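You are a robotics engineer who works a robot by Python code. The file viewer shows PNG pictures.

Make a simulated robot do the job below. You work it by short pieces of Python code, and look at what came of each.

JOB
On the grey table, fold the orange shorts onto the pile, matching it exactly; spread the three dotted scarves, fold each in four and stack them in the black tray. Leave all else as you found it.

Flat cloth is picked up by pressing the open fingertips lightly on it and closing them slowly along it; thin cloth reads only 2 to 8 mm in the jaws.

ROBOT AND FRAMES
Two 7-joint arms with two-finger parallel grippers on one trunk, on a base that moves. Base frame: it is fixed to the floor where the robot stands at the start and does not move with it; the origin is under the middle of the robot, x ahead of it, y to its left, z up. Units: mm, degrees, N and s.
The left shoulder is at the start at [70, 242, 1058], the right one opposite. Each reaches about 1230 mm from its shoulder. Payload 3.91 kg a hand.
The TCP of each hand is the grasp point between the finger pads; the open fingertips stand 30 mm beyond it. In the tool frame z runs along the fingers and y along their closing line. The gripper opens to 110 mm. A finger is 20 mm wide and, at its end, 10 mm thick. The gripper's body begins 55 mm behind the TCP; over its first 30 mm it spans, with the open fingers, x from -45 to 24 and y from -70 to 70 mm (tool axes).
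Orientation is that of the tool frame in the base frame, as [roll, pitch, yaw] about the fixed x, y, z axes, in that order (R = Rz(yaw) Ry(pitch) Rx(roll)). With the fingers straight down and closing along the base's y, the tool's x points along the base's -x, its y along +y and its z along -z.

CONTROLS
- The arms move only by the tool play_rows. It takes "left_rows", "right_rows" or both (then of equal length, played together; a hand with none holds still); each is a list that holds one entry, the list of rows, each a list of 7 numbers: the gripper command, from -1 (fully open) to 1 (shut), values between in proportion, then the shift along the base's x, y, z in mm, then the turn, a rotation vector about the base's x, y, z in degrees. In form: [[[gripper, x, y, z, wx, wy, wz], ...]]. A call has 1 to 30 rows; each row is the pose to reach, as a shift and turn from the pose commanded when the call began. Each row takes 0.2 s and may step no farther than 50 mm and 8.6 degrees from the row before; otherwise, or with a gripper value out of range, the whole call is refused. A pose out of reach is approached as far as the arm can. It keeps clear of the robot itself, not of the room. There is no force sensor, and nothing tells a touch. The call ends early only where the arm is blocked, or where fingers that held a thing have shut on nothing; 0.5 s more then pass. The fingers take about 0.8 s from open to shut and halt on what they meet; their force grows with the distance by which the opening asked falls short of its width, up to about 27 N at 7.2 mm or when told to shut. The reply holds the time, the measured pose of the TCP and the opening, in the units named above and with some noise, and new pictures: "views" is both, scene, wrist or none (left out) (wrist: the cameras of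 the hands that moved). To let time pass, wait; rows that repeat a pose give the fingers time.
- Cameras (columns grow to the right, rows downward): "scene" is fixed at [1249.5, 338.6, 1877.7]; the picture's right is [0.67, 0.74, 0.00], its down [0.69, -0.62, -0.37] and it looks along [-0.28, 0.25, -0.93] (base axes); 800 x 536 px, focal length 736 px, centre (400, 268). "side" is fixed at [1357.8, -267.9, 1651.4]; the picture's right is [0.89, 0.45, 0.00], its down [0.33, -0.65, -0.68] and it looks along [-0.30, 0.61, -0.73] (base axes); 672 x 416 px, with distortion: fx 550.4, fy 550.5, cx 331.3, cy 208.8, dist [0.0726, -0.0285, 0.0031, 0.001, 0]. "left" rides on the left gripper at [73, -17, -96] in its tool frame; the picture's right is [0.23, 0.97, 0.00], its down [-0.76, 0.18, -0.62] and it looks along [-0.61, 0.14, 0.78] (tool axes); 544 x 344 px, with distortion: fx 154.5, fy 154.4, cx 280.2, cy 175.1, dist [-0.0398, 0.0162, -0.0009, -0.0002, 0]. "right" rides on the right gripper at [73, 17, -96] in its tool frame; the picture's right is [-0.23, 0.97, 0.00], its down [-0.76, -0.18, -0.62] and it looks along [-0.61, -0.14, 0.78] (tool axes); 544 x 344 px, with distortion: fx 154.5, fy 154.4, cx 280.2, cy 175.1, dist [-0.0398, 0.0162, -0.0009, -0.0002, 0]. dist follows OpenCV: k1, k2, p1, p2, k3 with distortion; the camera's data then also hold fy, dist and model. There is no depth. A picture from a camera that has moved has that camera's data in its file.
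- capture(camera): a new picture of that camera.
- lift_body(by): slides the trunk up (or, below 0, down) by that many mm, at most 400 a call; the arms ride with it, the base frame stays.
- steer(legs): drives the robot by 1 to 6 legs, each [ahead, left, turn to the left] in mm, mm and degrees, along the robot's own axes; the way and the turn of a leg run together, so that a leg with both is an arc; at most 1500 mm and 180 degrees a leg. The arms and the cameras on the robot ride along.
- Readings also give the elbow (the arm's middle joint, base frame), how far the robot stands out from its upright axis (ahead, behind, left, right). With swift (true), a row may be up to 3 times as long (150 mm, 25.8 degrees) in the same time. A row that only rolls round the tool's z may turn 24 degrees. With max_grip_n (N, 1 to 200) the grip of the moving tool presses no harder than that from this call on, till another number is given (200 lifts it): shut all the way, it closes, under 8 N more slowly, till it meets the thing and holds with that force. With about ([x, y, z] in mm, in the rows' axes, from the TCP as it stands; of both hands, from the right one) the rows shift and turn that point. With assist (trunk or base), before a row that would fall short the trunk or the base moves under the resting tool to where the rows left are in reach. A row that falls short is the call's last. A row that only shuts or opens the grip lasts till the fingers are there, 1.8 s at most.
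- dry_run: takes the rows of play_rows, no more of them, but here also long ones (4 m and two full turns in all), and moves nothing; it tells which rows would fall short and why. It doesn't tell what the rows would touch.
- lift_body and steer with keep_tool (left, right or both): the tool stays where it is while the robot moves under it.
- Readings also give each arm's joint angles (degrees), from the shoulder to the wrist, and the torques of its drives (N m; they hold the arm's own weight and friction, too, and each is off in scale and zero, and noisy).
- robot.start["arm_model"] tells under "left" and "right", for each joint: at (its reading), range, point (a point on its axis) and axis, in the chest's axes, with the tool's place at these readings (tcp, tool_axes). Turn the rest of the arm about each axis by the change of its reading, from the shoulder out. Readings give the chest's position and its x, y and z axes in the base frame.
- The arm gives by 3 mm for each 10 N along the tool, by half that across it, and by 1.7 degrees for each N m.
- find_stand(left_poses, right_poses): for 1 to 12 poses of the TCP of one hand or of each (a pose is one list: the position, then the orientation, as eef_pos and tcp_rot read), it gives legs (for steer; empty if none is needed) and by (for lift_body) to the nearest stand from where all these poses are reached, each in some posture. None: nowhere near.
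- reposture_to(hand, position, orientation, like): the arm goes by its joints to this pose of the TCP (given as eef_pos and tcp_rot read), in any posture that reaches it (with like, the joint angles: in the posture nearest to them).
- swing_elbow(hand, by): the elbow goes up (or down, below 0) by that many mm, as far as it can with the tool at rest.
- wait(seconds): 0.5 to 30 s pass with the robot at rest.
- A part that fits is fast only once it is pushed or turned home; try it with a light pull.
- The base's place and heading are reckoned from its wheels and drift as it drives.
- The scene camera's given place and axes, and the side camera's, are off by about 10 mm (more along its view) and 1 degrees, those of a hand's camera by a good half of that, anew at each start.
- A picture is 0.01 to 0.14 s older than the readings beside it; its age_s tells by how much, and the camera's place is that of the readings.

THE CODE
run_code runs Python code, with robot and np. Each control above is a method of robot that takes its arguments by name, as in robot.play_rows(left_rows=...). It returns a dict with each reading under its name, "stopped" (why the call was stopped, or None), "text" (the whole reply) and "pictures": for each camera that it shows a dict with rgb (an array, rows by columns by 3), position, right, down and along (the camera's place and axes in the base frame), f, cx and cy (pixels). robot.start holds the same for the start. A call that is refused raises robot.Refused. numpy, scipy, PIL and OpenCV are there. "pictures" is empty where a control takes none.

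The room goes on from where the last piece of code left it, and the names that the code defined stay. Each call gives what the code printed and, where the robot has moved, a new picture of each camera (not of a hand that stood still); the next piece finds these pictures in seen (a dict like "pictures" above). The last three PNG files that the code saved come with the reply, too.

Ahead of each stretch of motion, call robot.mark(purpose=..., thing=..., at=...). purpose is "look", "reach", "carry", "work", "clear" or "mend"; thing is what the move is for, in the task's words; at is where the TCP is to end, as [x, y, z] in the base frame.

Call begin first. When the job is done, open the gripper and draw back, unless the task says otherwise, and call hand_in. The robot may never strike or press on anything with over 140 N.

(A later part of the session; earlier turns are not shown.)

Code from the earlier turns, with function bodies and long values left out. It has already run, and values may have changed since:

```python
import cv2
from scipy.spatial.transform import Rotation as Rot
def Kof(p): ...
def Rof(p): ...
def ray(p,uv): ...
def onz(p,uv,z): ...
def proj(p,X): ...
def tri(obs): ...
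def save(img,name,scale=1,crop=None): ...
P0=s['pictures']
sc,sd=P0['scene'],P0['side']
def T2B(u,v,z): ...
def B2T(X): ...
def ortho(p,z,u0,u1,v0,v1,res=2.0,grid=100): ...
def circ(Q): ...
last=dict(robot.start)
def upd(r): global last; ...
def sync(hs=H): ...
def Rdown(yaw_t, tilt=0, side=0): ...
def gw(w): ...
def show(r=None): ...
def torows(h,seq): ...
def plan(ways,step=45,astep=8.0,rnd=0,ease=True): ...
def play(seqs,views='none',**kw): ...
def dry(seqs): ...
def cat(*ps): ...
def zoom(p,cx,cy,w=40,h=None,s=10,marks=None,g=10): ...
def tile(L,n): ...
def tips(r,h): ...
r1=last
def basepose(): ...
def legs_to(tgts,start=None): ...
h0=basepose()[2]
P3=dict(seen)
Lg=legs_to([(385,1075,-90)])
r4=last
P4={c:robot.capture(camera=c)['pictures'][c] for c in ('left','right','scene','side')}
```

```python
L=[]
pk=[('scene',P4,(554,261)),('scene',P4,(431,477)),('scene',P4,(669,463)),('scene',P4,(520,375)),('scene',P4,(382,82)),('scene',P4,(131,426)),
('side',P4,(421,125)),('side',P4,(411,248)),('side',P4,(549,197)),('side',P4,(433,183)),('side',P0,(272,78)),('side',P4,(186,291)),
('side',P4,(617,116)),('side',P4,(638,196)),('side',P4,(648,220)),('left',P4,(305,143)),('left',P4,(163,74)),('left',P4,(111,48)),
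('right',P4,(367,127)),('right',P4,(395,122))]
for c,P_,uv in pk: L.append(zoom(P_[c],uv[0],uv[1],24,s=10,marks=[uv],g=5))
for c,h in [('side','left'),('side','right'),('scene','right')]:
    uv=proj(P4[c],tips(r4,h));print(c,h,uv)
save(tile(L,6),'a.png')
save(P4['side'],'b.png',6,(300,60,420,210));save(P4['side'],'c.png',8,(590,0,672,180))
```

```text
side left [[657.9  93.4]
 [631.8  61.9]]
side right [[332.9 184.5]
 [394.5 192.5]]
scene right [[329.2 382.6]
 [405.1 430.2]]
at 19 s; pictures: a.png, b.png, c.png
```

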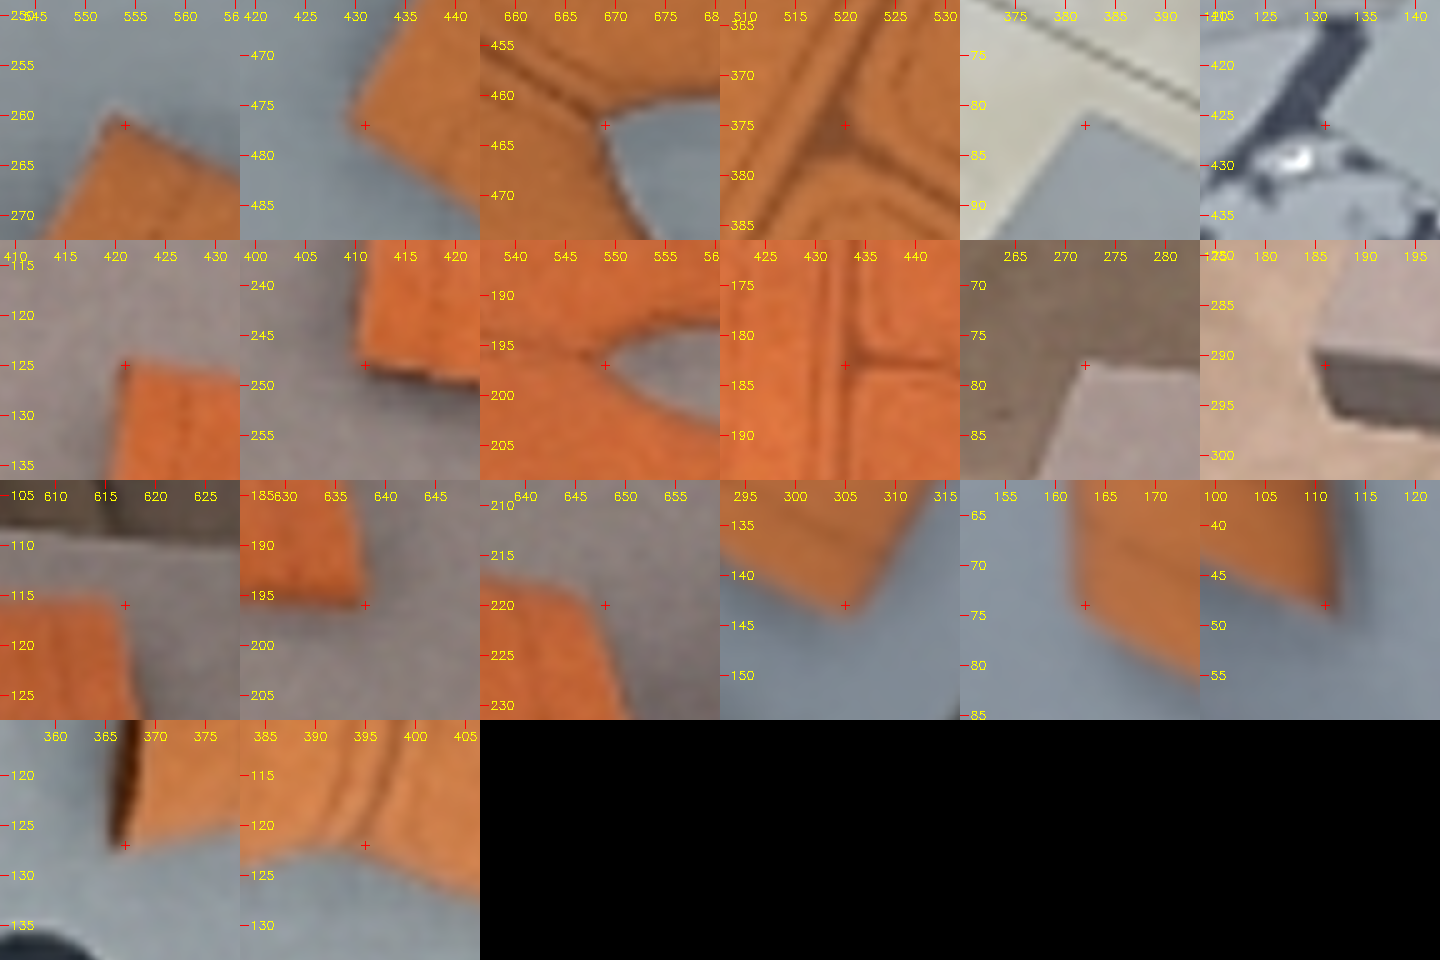

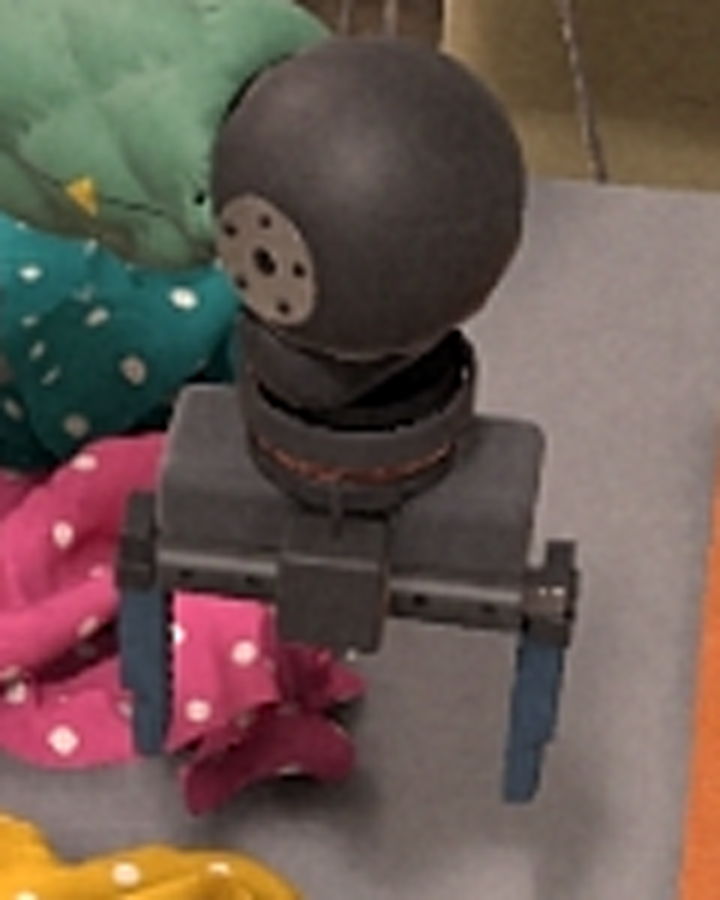

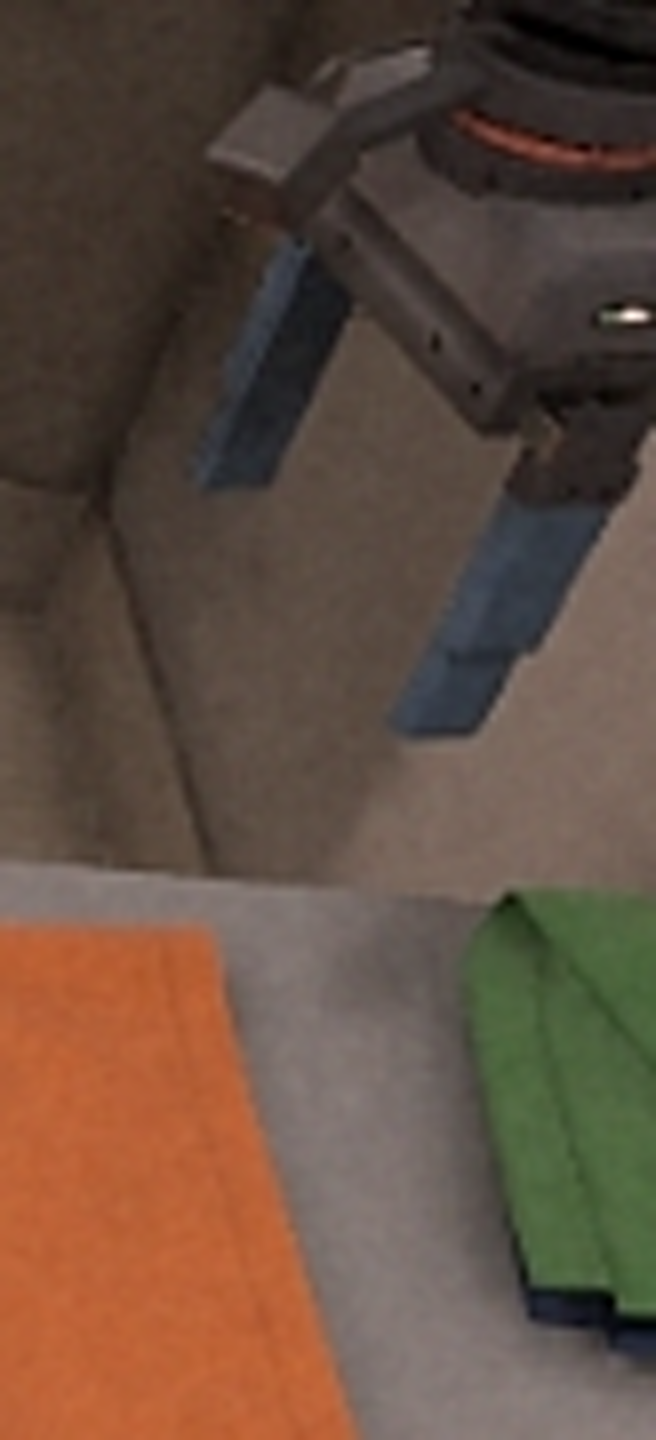

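```python
from scipy.optimize import least_squares
def toolpt(r,h,x):
    return np.array(r[h+'_eef_pos'])+Rot.from_euler('xyz',r[h+'_tcp_rot'],degrees=True).apply(x)
def corr(p,d):
    q=dict(p);R=Rof(p) # rows right,down,along
    R=Rot.from_matrix(R).as_matrix()
    q['position']=np.array(p['position'])+d[:3]@R
    R2=Rot.from_rotvec(d[3:6],degrees=True).as_matrix()@R
    q['right'],q['down'],q['along']=R2
    return q
def planar(X,d):  # start frame -> present frame
    c=np.array([1100,600,0.]);return Rot.from_euler('z',d[2],degrees=True).apply(np.array(X)-c)+c+np.array([d[0],d[1],0])
def movecam(p,d):
    q=dict(p);Rz=Rot.from_euler('z',d[2],degrees=True)
    q['position']=planar(p['position'],d)
    for k in('right','down','along'): q[k]=Rz.apply(p[k])
    return q
# observations: (camera name, picture dict, frame id, point name, uv, sigma)
OBS=[]
def ob(c,p,fr,**k):
    for n,uv in k.items(): OBS.append((c,p,fr,n,np.array(uv[:2],float),uv[2] if len(uv)>2 else 0.6))
ob('scene',sc,0,A=(552.6,259.5),B=(428.7,477.3),CR=(668.5,462.8),WJ=(518.5,376.8),T1=(382,80.5),T0=(130.5,426,1.5))
ob('side',sd,0,A=(420.6,124.4),B=(410.2,247.7),CR=(548.3,196.3),WJ=(433.3,182.3),T1=(271.6,77.5),T0=(184.5,289.6),C=(616.3,115.5),D=(638.3,195.8),E=(646,219.6))
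ob('left',P4['left'],4,C=(305.4,144.6),D=(161.8,74.5),E=(112,49))
ob('right',P4['right'],4,B=(367.2,127.5))
ob('right',P0['right'],0,T0=(463.8,35,1.0))
ob('left',P0['left'],0,T1=(394.3,185,1.0))
KN=[('side',sd,4,toolpt(r4,'right',[-9,-60,30]),(324.6,185.1),0.8),('side',sd,4,toolpt(r4,'right',[-9,60,30]),(385.9,192.9),0.8),
('side',sd,4,toolpt(r4,'left',[0,-64,30]),(643.9,91.7),0.8),('side',sd,4,toolpt(r4,'left',[0,55,30]),(619.3,60.7),0.8),
('scene',sc,0,toolpt(robot.start,'left',[0,-60,30]),(108.5,112),1.5),('scene',sc,0,toolpt(robot.start,'left',[0,60,30]),(175,66),1.5),
('side',sd,0,toolpt(robot.start,'left',[0,-60,30]),(112,88.5),1.5),('side',sd,0,toolpt(robot.start,'left',[0,60,30]),(148.5,61),1.5),
('side',sd,0,toolpt(robot.start,'right',[0,-60,30]),(69.5,403.5),1.5),('side',sd,0,toolpt(robot.start,'right',[0,60,30]),(128,332),1.5),
('scene',sc,0,toolpt(r1,'left',[0,-60,30]),(171,105),1.5),('side',sd,0,toolpt(r1,'left',[0,-60,30]),(155,77.5),1.5),('side',sd,0,toolpt(r1,'left',[0,60,30]),(103.3,70.7),1.5)]
PLANE={'A':6,'B':6,'CR':5,'WJ':6,'C':5,'D':5,'E':5,'T0':0,'T1':0}
CAMS=['scene','side','left','right']
ZT_PRIOR=None
def getcam(c,p,fr,cal):
    q=corr(p,cal[c]);return movecam(q,cal['odo']) if fr==0 else q
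def solve(verbose=True):
    names=sorted({o[3] for o in OBS})
    X0=[]
    for n in names:
        o=[o for o in OBS if o[3]==n][0];X0.append(onz(o[1],o[4],780))
    def unpack(x):
        cal={c:x[6*i:6*i+6] for i,c in enumerate(CAMS)};cal['odo']=x[24:27];cal['zt']=x[27]
        return cal,dict(zip(names,x[28:].reshape(-1,3)))
    def res(x):
        cal,X=unpack(x);R=[];cache={}
        for c,p,fr,n,uv,sg in OBS:
            k=id(p)
            if k not in cache: cache[k]=getcam(c,p,fr,cal)
            R+=list((proj(cache[k],X[n])[0]-uv)/sg)
        for c,p,fr,Y,uv,sg in KN:
            k=id(p)
            if k not in cache: cache[k]=getcam(c,p,0 if c in('scene','side') else fr,cal)
            R+=list((proj(cache[k],planar(Y,cal['odo']) if fr==0 else Y)[0]-np.array(uv))/sg)
        for n,dz in PLANE.items():
            if n in X: R.append((X[n][2]-cal['zt']-dz)/1.0)
        for c in CAMS:
            sg=np.array([7,7,12,.7,.7,.7]) if c in('scene','side') else np.array([3.5,3.5,5,.4,.4,.4])
            R+=list(cal[c]/sg)
        R+=list(cal['odo']/np.array([40,40,2.]))
        if ZT_PRIOR: R.append((cal['zt']-ZT_PRIOR)/0.5)
        return np.array(R)
    sol=least_squares(res,np.r_[np.zeros(27),780,np.ravel(X0)],loss='soft_l1',f_scale=2,x_scale='jac')
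    cal,X=unpack(sol.x);rr=res(sol.x)
    if verbose:
        cov=np.linalg.inv(sol.jac.T@sol.jac)
        with np.printoptions(precision=2):
            print(cal,'zt sd',np.sqrt(cov[27,27]))
        print('rms',np.sqrt(np.mean(rr**2)))
        for i,o in enumerate(OBS):
            if np.abs(rr[2*i:2*i+2]).max()>2: print('  big',o[0],o[3],rr[2*i:2*i+2]*o[5])
        print('kn',rr[2*len(OBS):2*len(OBS)+2*len(KN)])
        for n in names:
            if n in PLANE: print(n,B2T(X[n]))
    return cal,X
cal,X=solve()
```

```text
{'scene': array([ -2.96,   0.69, -15.72,   0.51,   0.44,  -0.05]), 'side': array([ -2.37,  -4.68, -13.52,   0.4 ,  -0.45,  -0.19]), 'left': array([ 0.54,  2.01, -3.85,  0.17,  0.09, -0.41]), 'right': array([-4.33, -2.5 ,  4.97, -0.06,  0.3 ,  0.16]), 'odo': array([10.35, -0.48, -0.21]), 'zt': np.float64(781.3213755368411)} zt sd 1.9485749764067022
rms 0.507316893988305
kn [-0.1 -0.2 -0.6 -0.3  0.5 -0.  -0.  -0.   0.1 -0.5 -0.4 -0.   0.2  0.5 -0.1  0.4 -0.2 -0.3 -0.2  1.   0.2  0.   0.4 -0.1  0.5  0.1]
A [440.7 539.  787.8]
B [438.7 141.6 787.6]
C [923.6 654.1 786.5]
CR [728.6 338.  786. ]
D [919.4 368.2 786.5]
E [919.4 299.6 785.9]
T0 [ 18.2 -22.2 781.3]
T1 [ 21.4 696.5 781. ]
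WJ [481.2 339.6 787.3]
at 19 s; pictures: none, as the robot has not moved
```

```python
ZT=781.
def TP(u,v,z): return T2B(u,v,z)
def cam(p,c):  # calibrated camera in the present frame
    return getcam(c,p,0 if c in('scene','side') else 4,cal)
def grab(c): return robot.capture(camera=c)['pictures'][c]
def flip(p): return np.ascontiguousarray(np.array(p['rgb'])[::-1,::-1])
tgt=TP(1100,535,1000)
robot.mark(purpose='look',thing='pile of folded shorts',at=[float(x) for x in tgt])
q=plan({'left':[(tgt,Rdown(-30),None)]})
r=play(q);show()
p5=grab('left');r5=last
save(flip(p5),'a.png',2.6)
save(ortho(cam(p5,'left'),815,900,1400,250,750,0.5,50),'b.png')
```

```text
stopped: None clock 20.7 base [ 408.1 1069. ] -90.9 out [940.0, 270.0, 840.0, 550.0] chest z 1057.1
  left T [1099.9  534.9  999.6] rot [179.9, -0.1, 167.2] w 110.0 elbowT [1152.  1038.6 1246. ] j [24.9, 112.5, -26.7, 110.7, 108.9, -82.7, 70.7] err [-0.  -0.1 -0.4]
  right T [316.2 188.  930.6] rot [-179.9, -0.1, 106.1] w 110.0 elbowT [ -68.2  512.3 1054. ] j [88.8, 28.0, -80.5, 83.8, 87.7, -98.4, 55.5] err [-0.8 -0.4 -0.2]
at 21 s; pictures: scene, left, side, a.png, b.png
```

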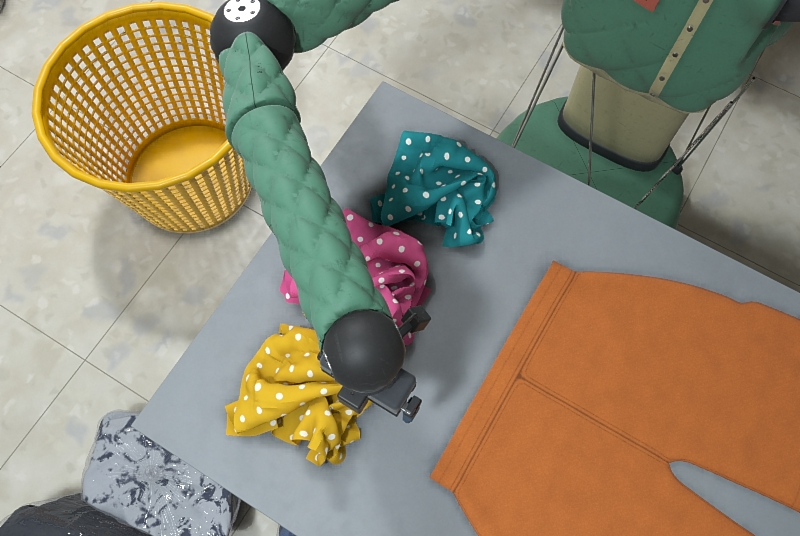

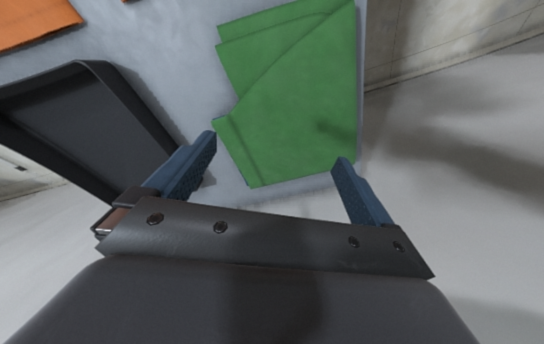

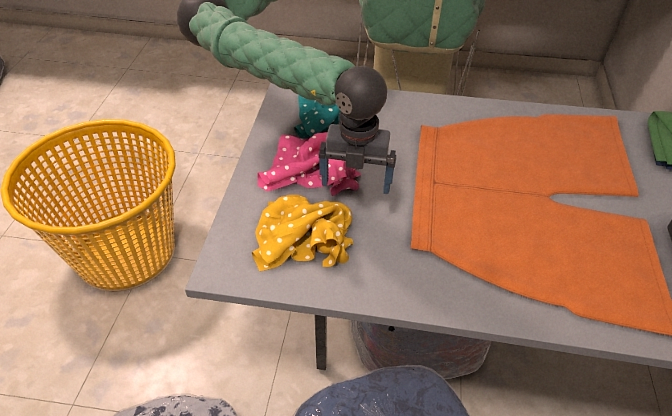

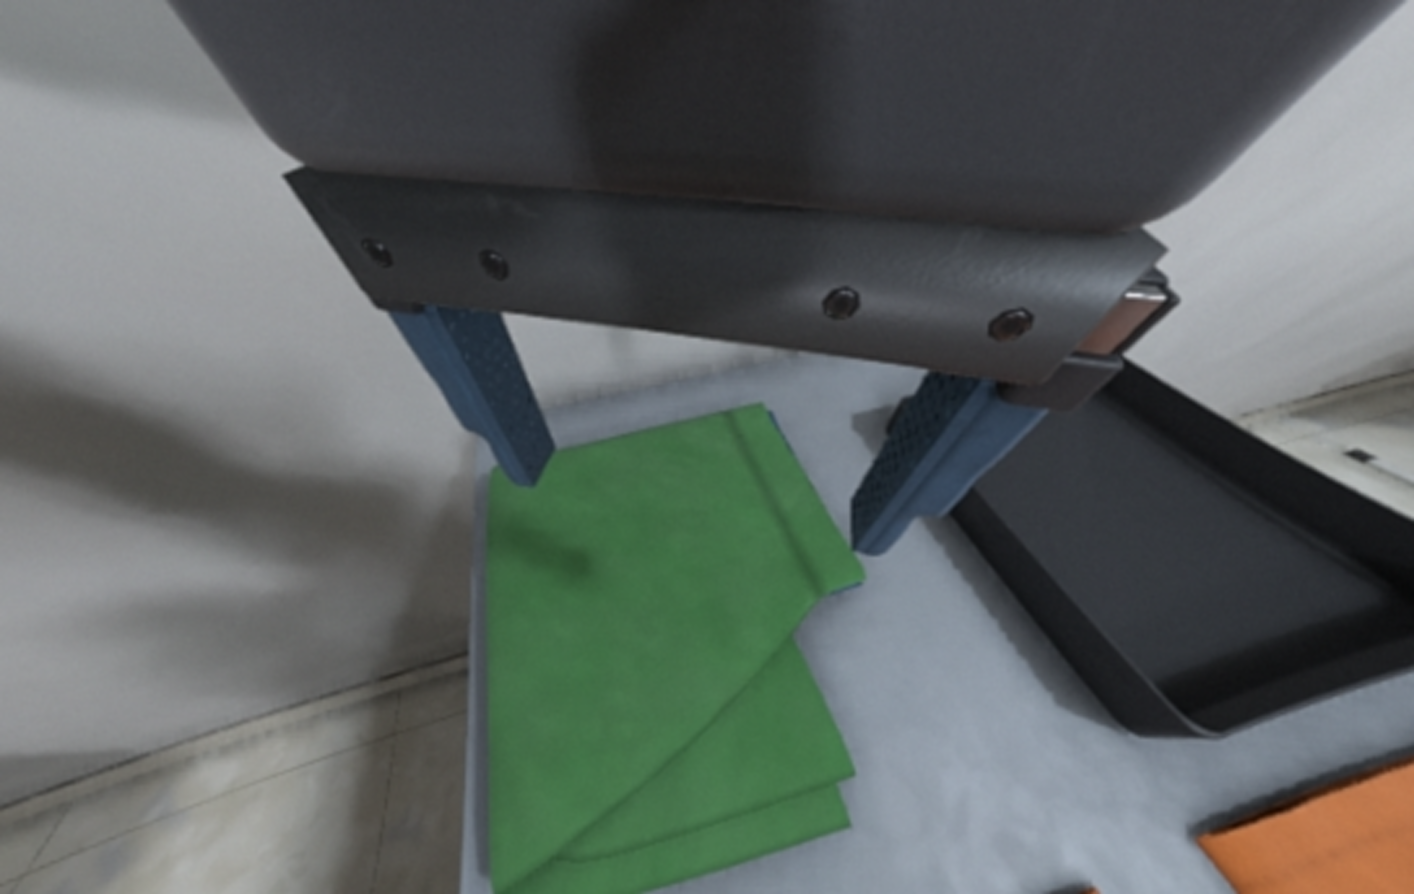

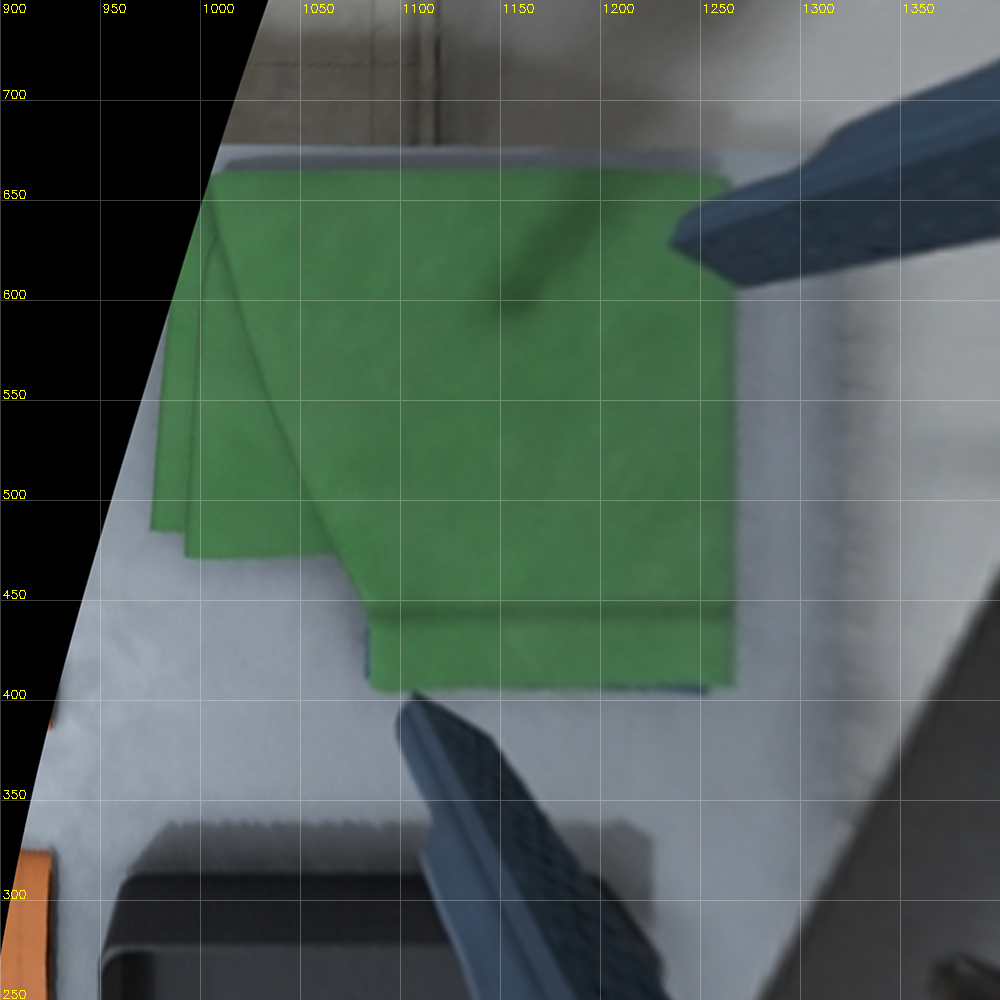

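```python
def avg(c,n=6):
    ps=[grab(c) for _ in range(n)];p=dict(ps[0]);p['rgb']=np.mean([np.array(q['rgb'],float) for q in ps],0).round().astype(np.uint8)
    for k in('position','right','down','along'): p[k]=np.mean([q[k] for q in ps],0)
    return p
def enh(im,lo=1,hi=99.5):
    im=np.array(im['rgb'] if isinstance(im,dict) else im,float);a,b=np.percentile(im,lo),np.percentile(im,hi)
    return np.clip((im-a)/(b-a)*255,0,255).astype(np.uint8)
p5=avg('left');sd5=avg('side')
save(enh(zoom(p5,285,100,180,200,s=6)),'a.png')
save(np.hstack([enh(zoom(sd5,655,140,40,80,s=12)),enh(zoom(P4['left'],250,170,100,120,s=8))]),'b.png')
```

```text
at 21 s; pictures: a.png, b.png
```

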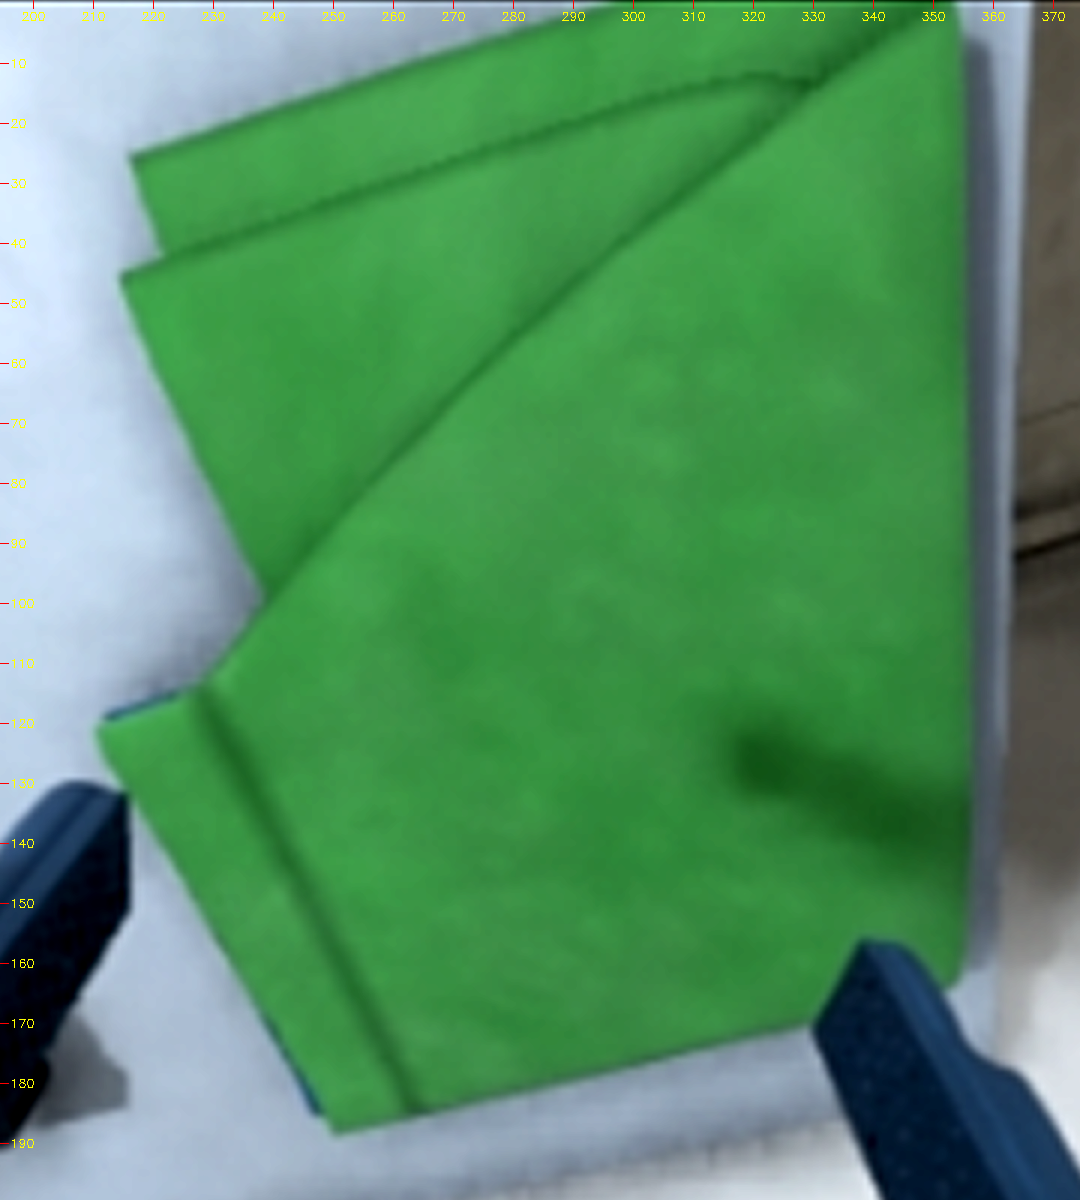

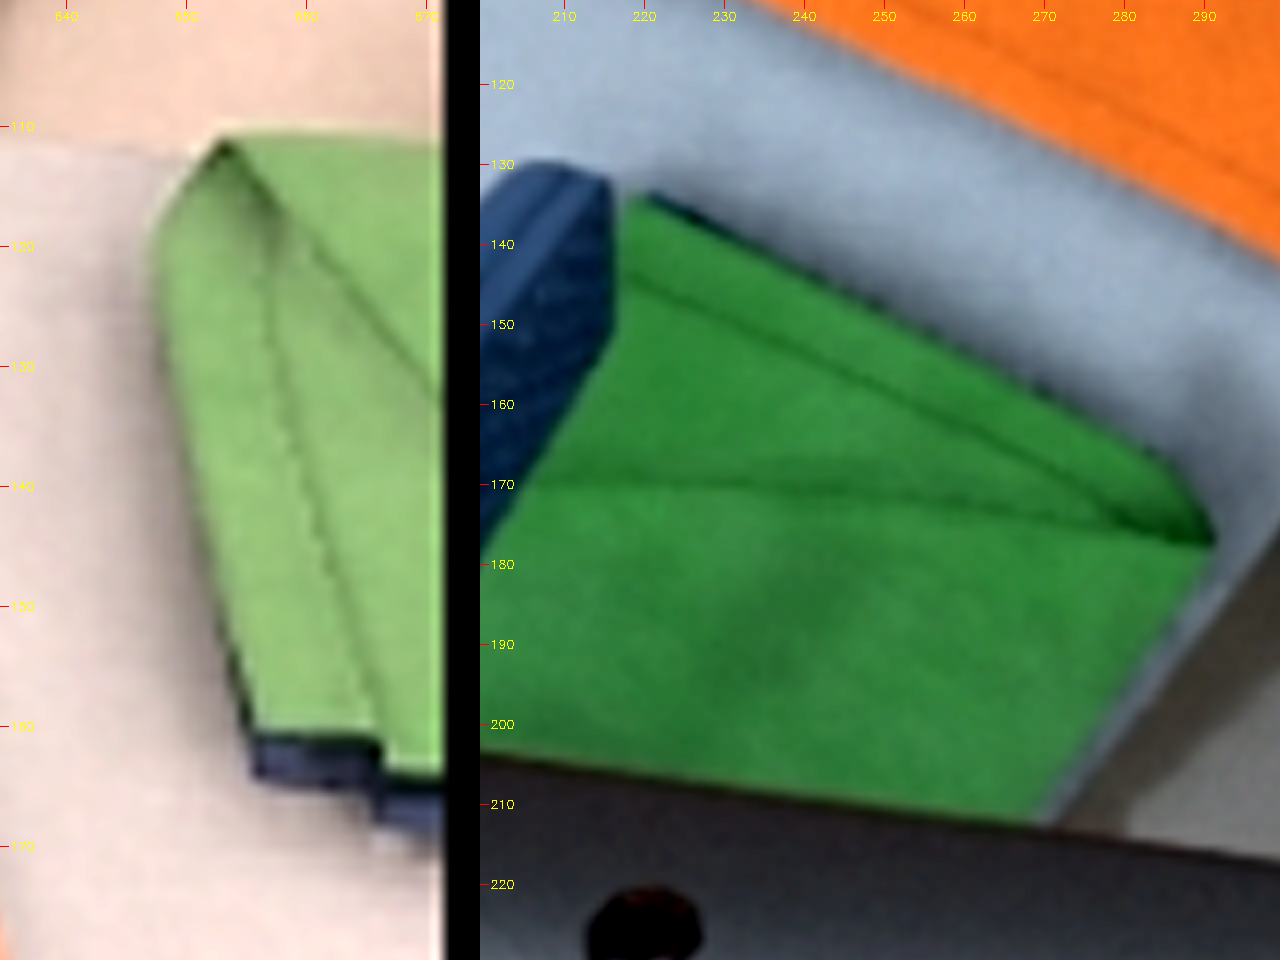

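```python
cs,cd,cl4,cl5=cam(sc,'scene'),cam(sd,'side'),cam(P4['left'],'left'),cam(p5,'left')
for n,o in dict(G1=[(cl5,(216.2,25.4)),(cd,(655.6,160.3))],G1b=[(cl5,(216.2,25.4)),(cl4,(218,133.5))],G2=[(cl5,(214.4,45.2)),(cd,(666.5,163.7))],G3=[(cl4,(291.3,177.5)),(cd,(653.2,111))]).items():
    Y,e=tri(o);print(n,B2T(Y),e)
print('navy',B2T(onz(cd,[(655.5,164.3),(666,168)],783)))
for z in (790,795,800,805):
    print(z,B2T(onz(cl5,[(216.2,25.4),(214.4,45.2),(210.5,121.5),(250,188.5),(355,163),(355,10),(228,113),(263,185)],z))[:,:2].ravel())
print(proj(cl5,X['E']),proj(cl5,X['D']))
save(np.hstack([zoom(p5,100,15,70,40,s=12,marks=proj(cl5,[X['E'],X['D']]))]),'a.png')
save(ortho(cl5,797,900,1400,250,750,0.5,50),'b.png')
```

```text
G1 [972.5 480.7 798. ] [1. 1.]
G1b [972.7 481.5 803.7] [1.2 1.2]
G2 [990.9 467.7 801.8] [0.8 0.8]
G3 [1006.7  665.   802.3] [0.2 0.2]
navy [[ 980.2  484.2  783. ]
 [1000.2  474.7  783. ]]
790 [ 970.1  479.2  988.8  464.6 1091.4  392.6 1286.7  392.8 1284.5  672.4 1013.5  673.8 1087.1  434.6 1285.1  431.9]
795 [ 971.   480.5  989.4  466.1 1090.4  395.2 1282.5  395.5 1280.4  670.5 1013.7  671.9 1086.2  436.6 1281.   433.9]
800 [ 972.   481.8  990.   467.6 1089.3  397.9 1278.3  398.1 1276.3  668.7 1013.9  670.  1085.2  438.6 1276.8  435.9]
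805 [ 972.9  483.   990.7  469.1 1088.3  400.5 1274.2  400.8 1272.1  666.8 1014.2  668.1 1084.3  440.6 1272.7  437.9]
[[87.9 25.7]] [[125.5   7. ]]
at 21 s; pictures: a.png, b.png
```

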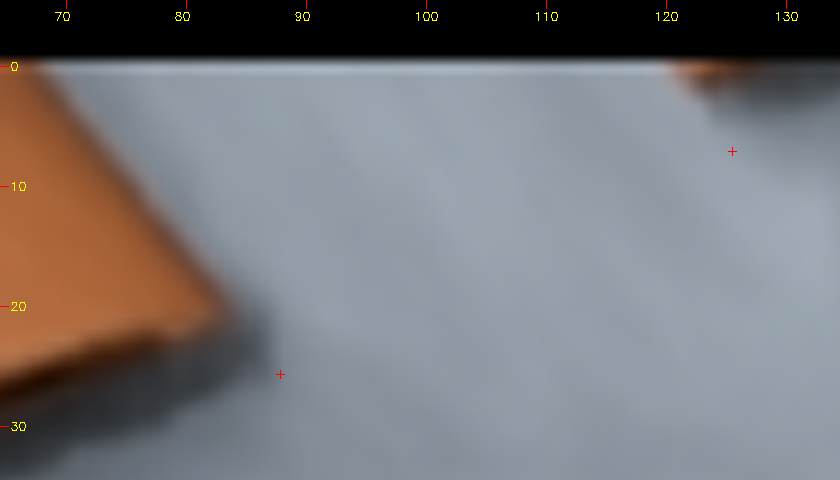

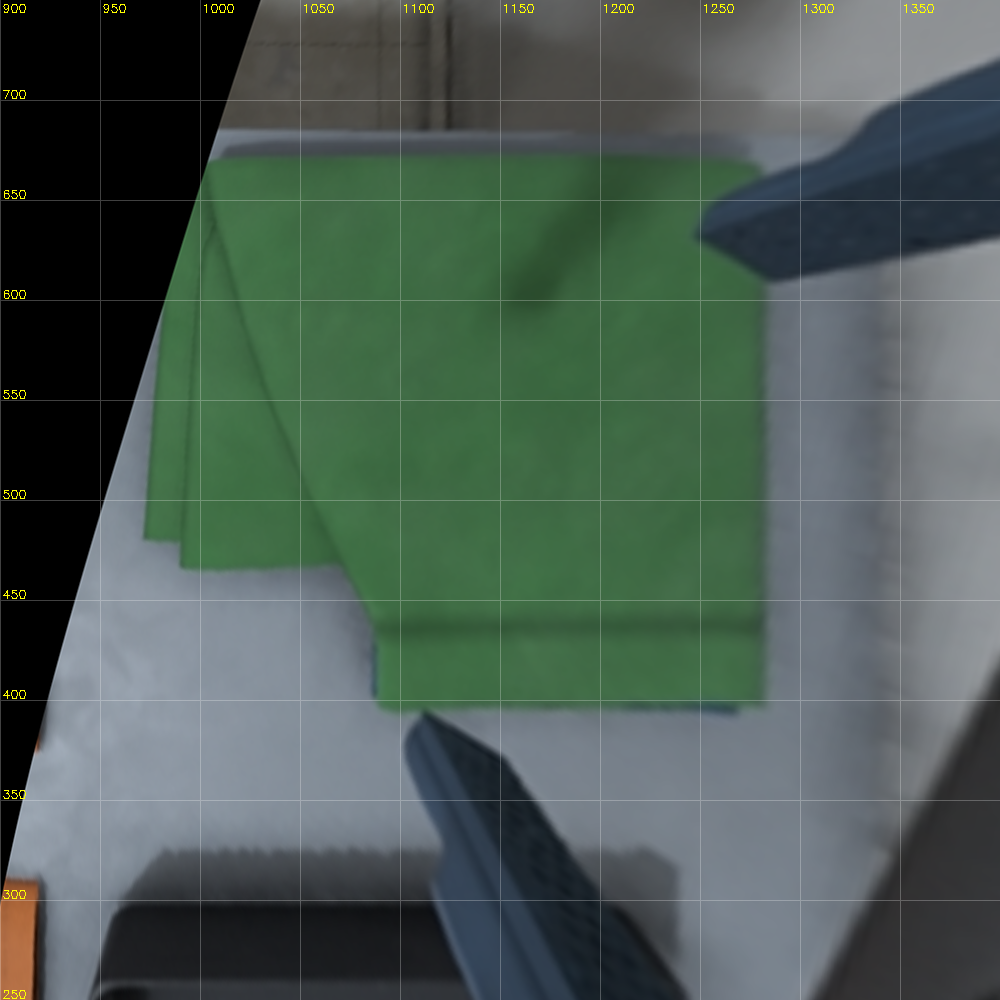

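```python
ob('left',p5,4,E=(83.8,21),D=(123,2.3),G1=(216.2,25.4),G2=(214.4,45.2))
ob('side',sd,0,G1=(655.6,160.3),G2=(666.5,163.7),G3=(653.2,111))
ob('left',P4['left'],4,G1=(218,133.5,1.0),G3=(291.3,177.5))
def dots(p,minv=150,maxs=70,amin=4,amax=400):
    im=np.array(p['rgb'],np.uint8);hsv=cv2.cvtColor(im,cv2.COLOR_RGB2HSV)
    mn=im.min(2).astype(np.float32)
    bg=cv2.morphologyEx(mn,cv2.MORPH_OPEN,cv2.getStructuringElement(cv2.MORPH_ELLIPSE,(17,17)))
    m=((mn-bg)>55)&(hsv[...,1]<110)
    n,lab,st,ce=cv2.connectedComponentsWithStats(m.astype(np.uint8));out=[]
    for i in range(1,n):
        if amin<=st[i,4]<=amax:
            mk=(lab==i).astype(np.uint8);ring=cv2.dilate(mk,np.ones((7,7),np.uint8))-cv2.dilate(mk,np.ones((3,3),np.uint8))
            S=hsv[...,1][ring>0]
            if np.mean(S>100)>0.85: out.append((ce[i][0],ce[i][1],np.median(hsv[...,0][ring>0]),st[i,4]))
    return np.array(out)
cal,X=solve()
cs,cd,cr4=cam(sc,'scene'),cam(sd,'side'),cam(P4['right'],'right')
Ds,Dd,Dr=dots(sc),dots(sd),dots(P4['right']);print(len(Ds),len(Dd),len(Dr))
M=[]
for i,a in enumerate(Ds):
    c=[]
    for j,b in enumerate(Dd):
        if abs(a[2]-b[2])>15: continue
        Y,e=tri([(cs,a[:2]),(cd,b[:2])])
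        if e[0]<1.5 and 778<Y[2]<850:
            uv=proj(cr4,Y)[0];d=np.linalg.norm(Dr[:,:2]-uv,axis=1);k=d.argmin()
            if d[k]<5: c.append((i,j,k,Y,e[0],Dr[k,:2]-uv))
    if len(c)==1: M.append(c[0]);print(c[0][:3],B2T(c[0][3]),round(c[0][4],1),c[0][5])
```

```text
{'scene': array([ -3.92,   1.17, -14.72,   0.46,   0.41,  -0.05]), 'side': array([ -3.32,  -3.43, -12.13,   0.34,  -0.47,  -0.2 ]), 'left': array([ 1.  ,  0.33, -0.53,  0.27, -0.17, -0.48]), 'right': array([-4.34, -3.83,  5.08, -0.13,  0.32,  0.15]), 'odo': array([10.54,  0.77, -0.14]), 'zt': np.float64(780.3552232272554)} zt sd 1.651847838780103
rms 0.5426799481684825
kn [-0.3  0.  -0.7 -0.   1.2  0.3  0.6  0.3  0.1 -0.5 -0.4  0.   0.2  0.4 -0.1  0.3 -0.3 -0.2 -0.1  1.   0.2  0.1  0.4 -0.2  0.5  0. ]
A [440.4 540.7 786.9]
B [438.7 143.1 786.7]
C [923.  655.8 785.6]
CR [728.5 339.9 785.1]
D [919.  372.1 785.3]
E [918.9 304.3 784.9]
T0 [ 18.4 -20.8 780.2]
T1 [ 20.8 698.  780.1]
WJ [481.1 341.3 786.4]
256 264 52
(208, 95, np.int64(1)) [241.5 322.4 822.3] 0.3 [-3.7  2.5]
(209, 143, np.int64(12)) [203.9 294.3 788. ] 0.0 [-4.3 -0.5]
(212, 129, np.int64(9)) [254.8 299.2 806.3] 0.1 [-4.1 -0.5]
(216, 190, np.int64(34)) [164.2 218.2 810.2] 0.1 [-3.8  0.6]
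(223, 240, np.int64(44)) [183.  172.3 809.7] 0.1 [-3.2  1.3]
(225, 222, np.int64(43)) [213.6 178.4 821.3] 0.0 [-2.8  1.8]
(226, 211, np.int64(37)) [245.7 195.6 825.4] 0.2 [-2.9  1.2]
(232, 228, np.int64(45)) [248.5 164.6 838. ] 0.2 [-2.6  1.7]
(235, 237, np.int64(39)) [288.7 180.2 826.7] 0.2 [-2.5  1.9]
(240, 254, np.int64(41)) [291.4 161.  809.9] 0.1 [-2.  1.]
(241, 255, np.int64(50)) [244.2 128.3 828.8] 0.2 [-2.3  1.5]
(251, 256, np.int64(51)) [293.2 116.2 835.6] 0.1 [-1.8  1.7]
at 21 s; pictures: none, as the robot has not moved
```

```python
for i,j,k,Y,e,d in M:
    n='dot%d'%i
    OBS.append(('scene',sc,0,n,Ds[i,:2],0.35));OBS.append(('side',sd,0,n,Dd[j,:2],0.35));OBS.append(('right',P4['right'],4,n,Dr[k,:2],0.5))
cal,X=solve()
for n in('G1','G2','G3'): print(n,B2T(X[n]))
cs,cd,cl4,cl5=cam(sc,'scene'),cam(sd,'side'),cam(P4['left'],'left'),cam(p5,'left')
print(B2T(onz(cl5,[(216.2,25.4),(214.4,45.2),(210.5,121.5),(250,188.5),(355,163),(355,10),(228,113),(263,185)],802))[:,:2])
save(ortho(cd,785,350,1050,-50,750,0.7,50),'a.png')
save(np.hstack([ortho(cl5,812,900,1400,-50,450,0.7,50),ortho(cl4,812,900,1400,-50,450,0.7,50)]),'b.png')
```

```text
{'scene': array([ -4.11,   2.19, -14.82,   0.41,   0.39,  -0.03]), 'side': array([ -2.52,  -4.64, -12.78,   0.39,  -0.44,  -0.19]), 'left': array([ 0.97,  0.23, -0.5 ,  0.27, -0.19, -0.46]), 'right': array([-1.94, -5.31,  7.83, -0.28,  0.24,  0.13]), 'odo': array([10.22,  0.32, -0.16]), 'zt': np.float64(780.2473381510581)} zt sd 1.6454741835650324
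rms 0.5456216781057932
  big scene dot208 [-0.3  1.2]
kn [-0.1  0.1 -0.5  0.   1.2  0.3  0.7  0.3  0.  -0.5 -0.4  0.   0.2  0.5 -0.1  0.4 -0.2 -0.2 -0.1  1.1  0.2  0.   0.4 -0.2  0.5  0.1]
A [440.2 540.7 786.8]
B [439.1 143.6 786.6]
C [922.9 655.8 785.5]
CR [728.3 339.8 785. ]
D [919.  372.1 785.2]
E [918.9 304.3 784.8]
T0 [ 17.9 -20.9 780.2]
T1 [ 20.4 698.2 780. ]
WJ [480.9 341.2 786.3]
G1 [973.9 483.1 796.6]
G2 [992.3 470.2 800.1]
G3 [1005.4  666.3  801.8]
[[ 974.9  484.5]
 [ 992.7  470.6]
 [1090.1  402.6]
 [1275.7  403. ]
 [1273.9  668.8]
 [1015.6  669.3]
 [1086.   442.4]
 [1274.3  440. ]]
at 21 s; pictures: a.png, b.png
```

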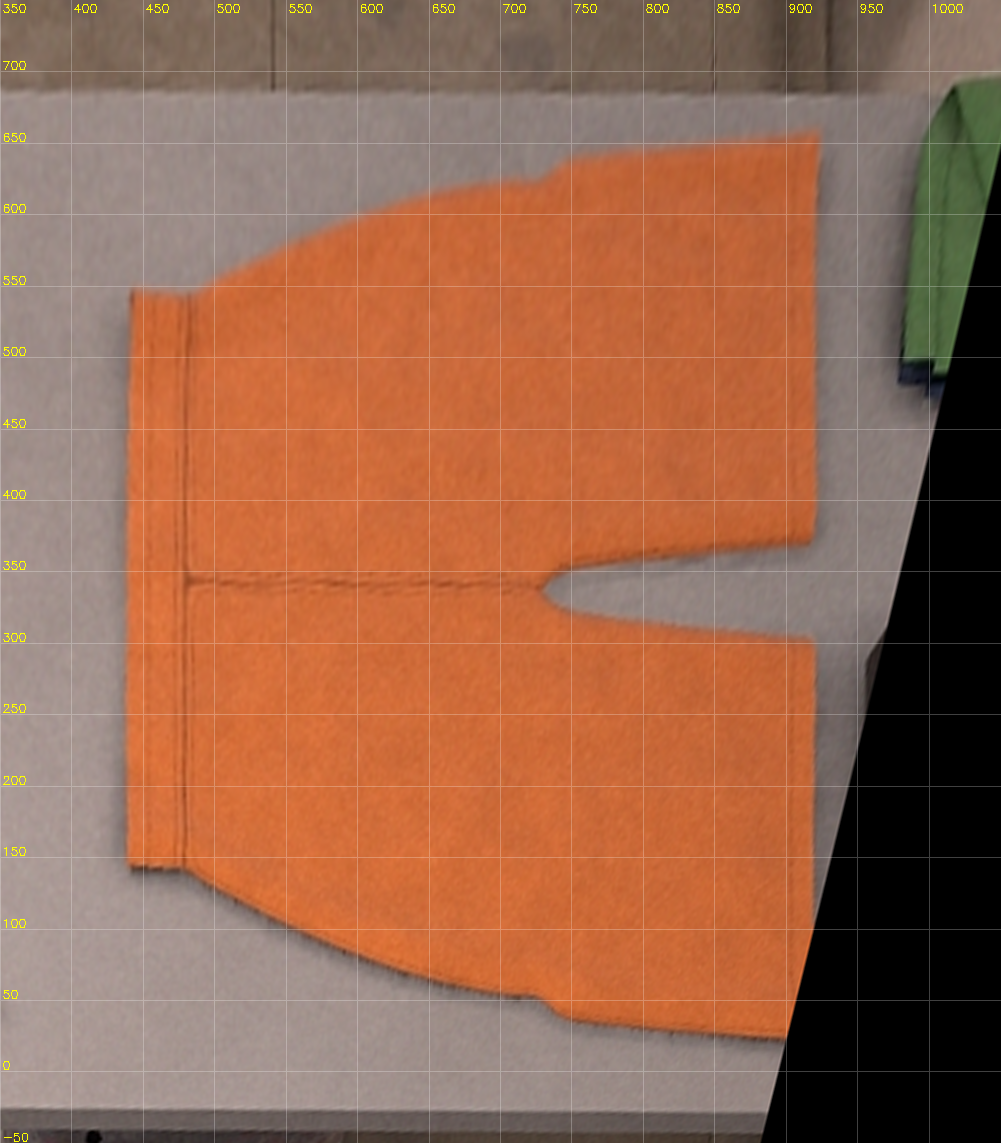

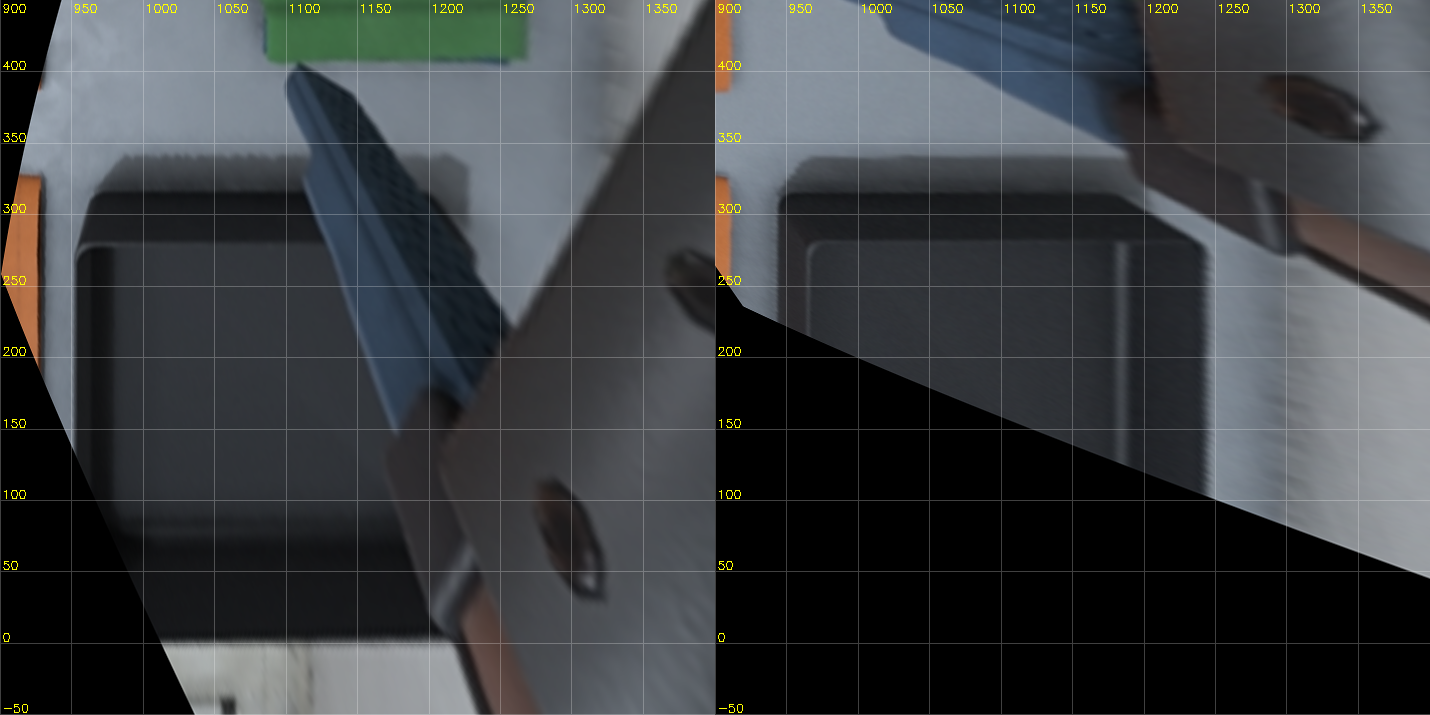

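```python
ZT=780.3
def tcp(tip,R): # tip in table frame -> TCP in base frame
    return T2B(*tip)-R.apply([0,0,30])
def W(u,v,z,yaw,g=None,tilt=0,side=0):
    R=Rdown(yaw,tilt,side);return (tcp((u,v,z),R),R,g)
def mark(purpose,thing,p): robot.mark(purpose=purpose,thing=thing,at=[round(float(x),1) for x in p])
mark('reach','far side seam of the orange shorts',W(900,36,ZT,0)[0])
r=upd(robot.lift_body(by=150,keep_tool='both'));show();sync()
q=plan({'left':[W(930,110,ZT+110,-5,gw(75)),W(900,36,ZT+30,0,gw(70))],
        'right':[W(440,158,ZT+85,-10,gw(75)),W(460,156,ZT+30,0,gw(70))]},rnd=1.0)
if dry(q): r=play(q);show()
```

```text
stopped: None clock 23.6 base [ 408.1 1069. ] -90.9 out [940.0, 270.0, 850.0, 550.0] chest z 1204.5
  left T [1099.5  535.1  999. ] rot [-179.9, 0.1, 167.2] w 110.0 elbowT [1166.5 1014.3 1357. ] j [21.1, 108.5, -36.5, 113.0, 100.6, -70.0, 73.3] err [-0.5 -0.  -1. ]
  right T [316.2 188.1 930.5] rot [-179.9, -0.1, 106.1] w 110.0 elbowT [ -70.3  519.2 1131. ] j [80.9, 28.2, -84.5, 83.7, 81.7, -90.0, 55.0] err [-0.8 -0.3 -0.3]
dry: every row is in reach
stopped: None clock 27.1 base [ 408.1 1069. ] -90.9 out [1080.0, 270.0, 600.0, 410.0] chest z 1207.1
  left T [899.8  35.9 841. ] rot [179.9, -0.3, -163.3] w 71.0 elbowT [ 891.3  548.4 1025. ] j [64.3, 30.5, -42.0, 43.4, 50.4, -94.5, 92.2] err [-0.1 -0.2  0.7]
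  right T [460.5 156.6 841.1] rot [-179.9, 0.1, -162.9] w 71.0 elbowT [  69.3  479.7 1105. ] j [78.9, 12.8, -90.2, 68.8, 80.3, -83.0, -34.4] err [0.3 0.7 0.8]
at 27 s; pictures: scene, right, left, side
```

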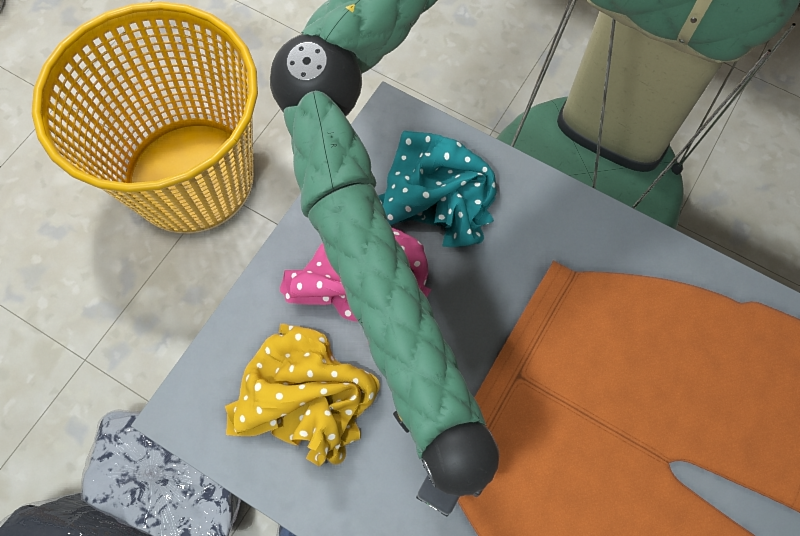

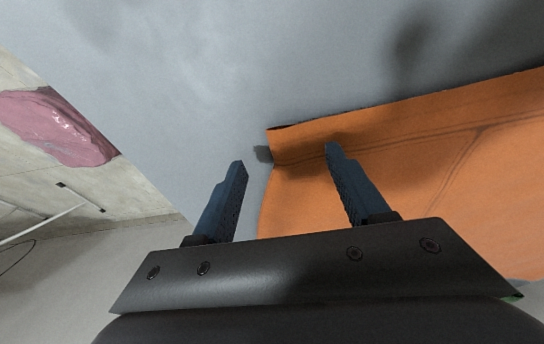

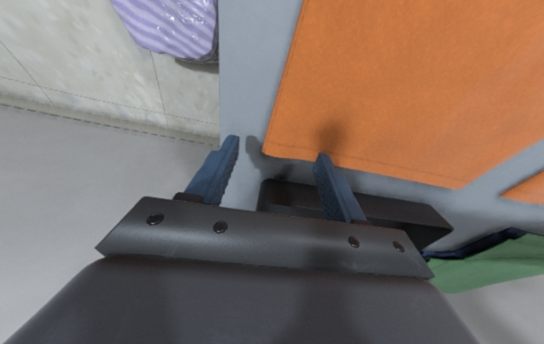

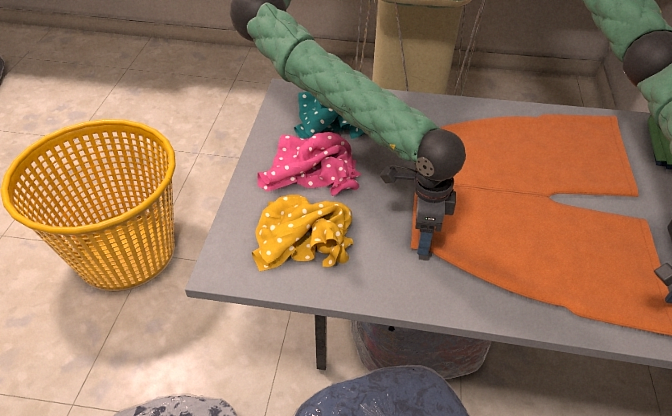

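```python
pl6,pr6=avg('left',3),avg('right',3);r6=last
cl6,cr6=cam(pl6,'left'),cam(pr6,'right')
print(proj(cr6,[X['B'],X['WJ'],X['A']]),proj(cl6,[X['E'],X['D'],X['G1'],X['G2']]))
L=[zoom(pr6,*proj(cr6,X[n])[0],40,s=8,marks=proj(cr6,X[n])) for n in('B','WJ')]+[zoom(pl6,*proj(cl6,X[n])[0],40,s=8,marks=proj(cl6,X[n])) for n in('E','D')]
save(tile(L,4),'a.png')
save(np.hstack([ortho(cr6,786,380,600,60,280,0.4,20),ortho(cl6,785,780,1000,-60,160,0.4,20)]),'b.png')
save(enh(flip(pl6)[30:170,0:150]),'c.png',7)
```

```text
[[  264.2   129.4]
 [  479.4   126.2]
 [ 4319.7 -1032.1]] [[458.1 189.2]
 [497.  196.4]
 [523.8 232.5]
 [506.1 238.5]]
at 27 s; pictures: a.png, b.png, c.png
```

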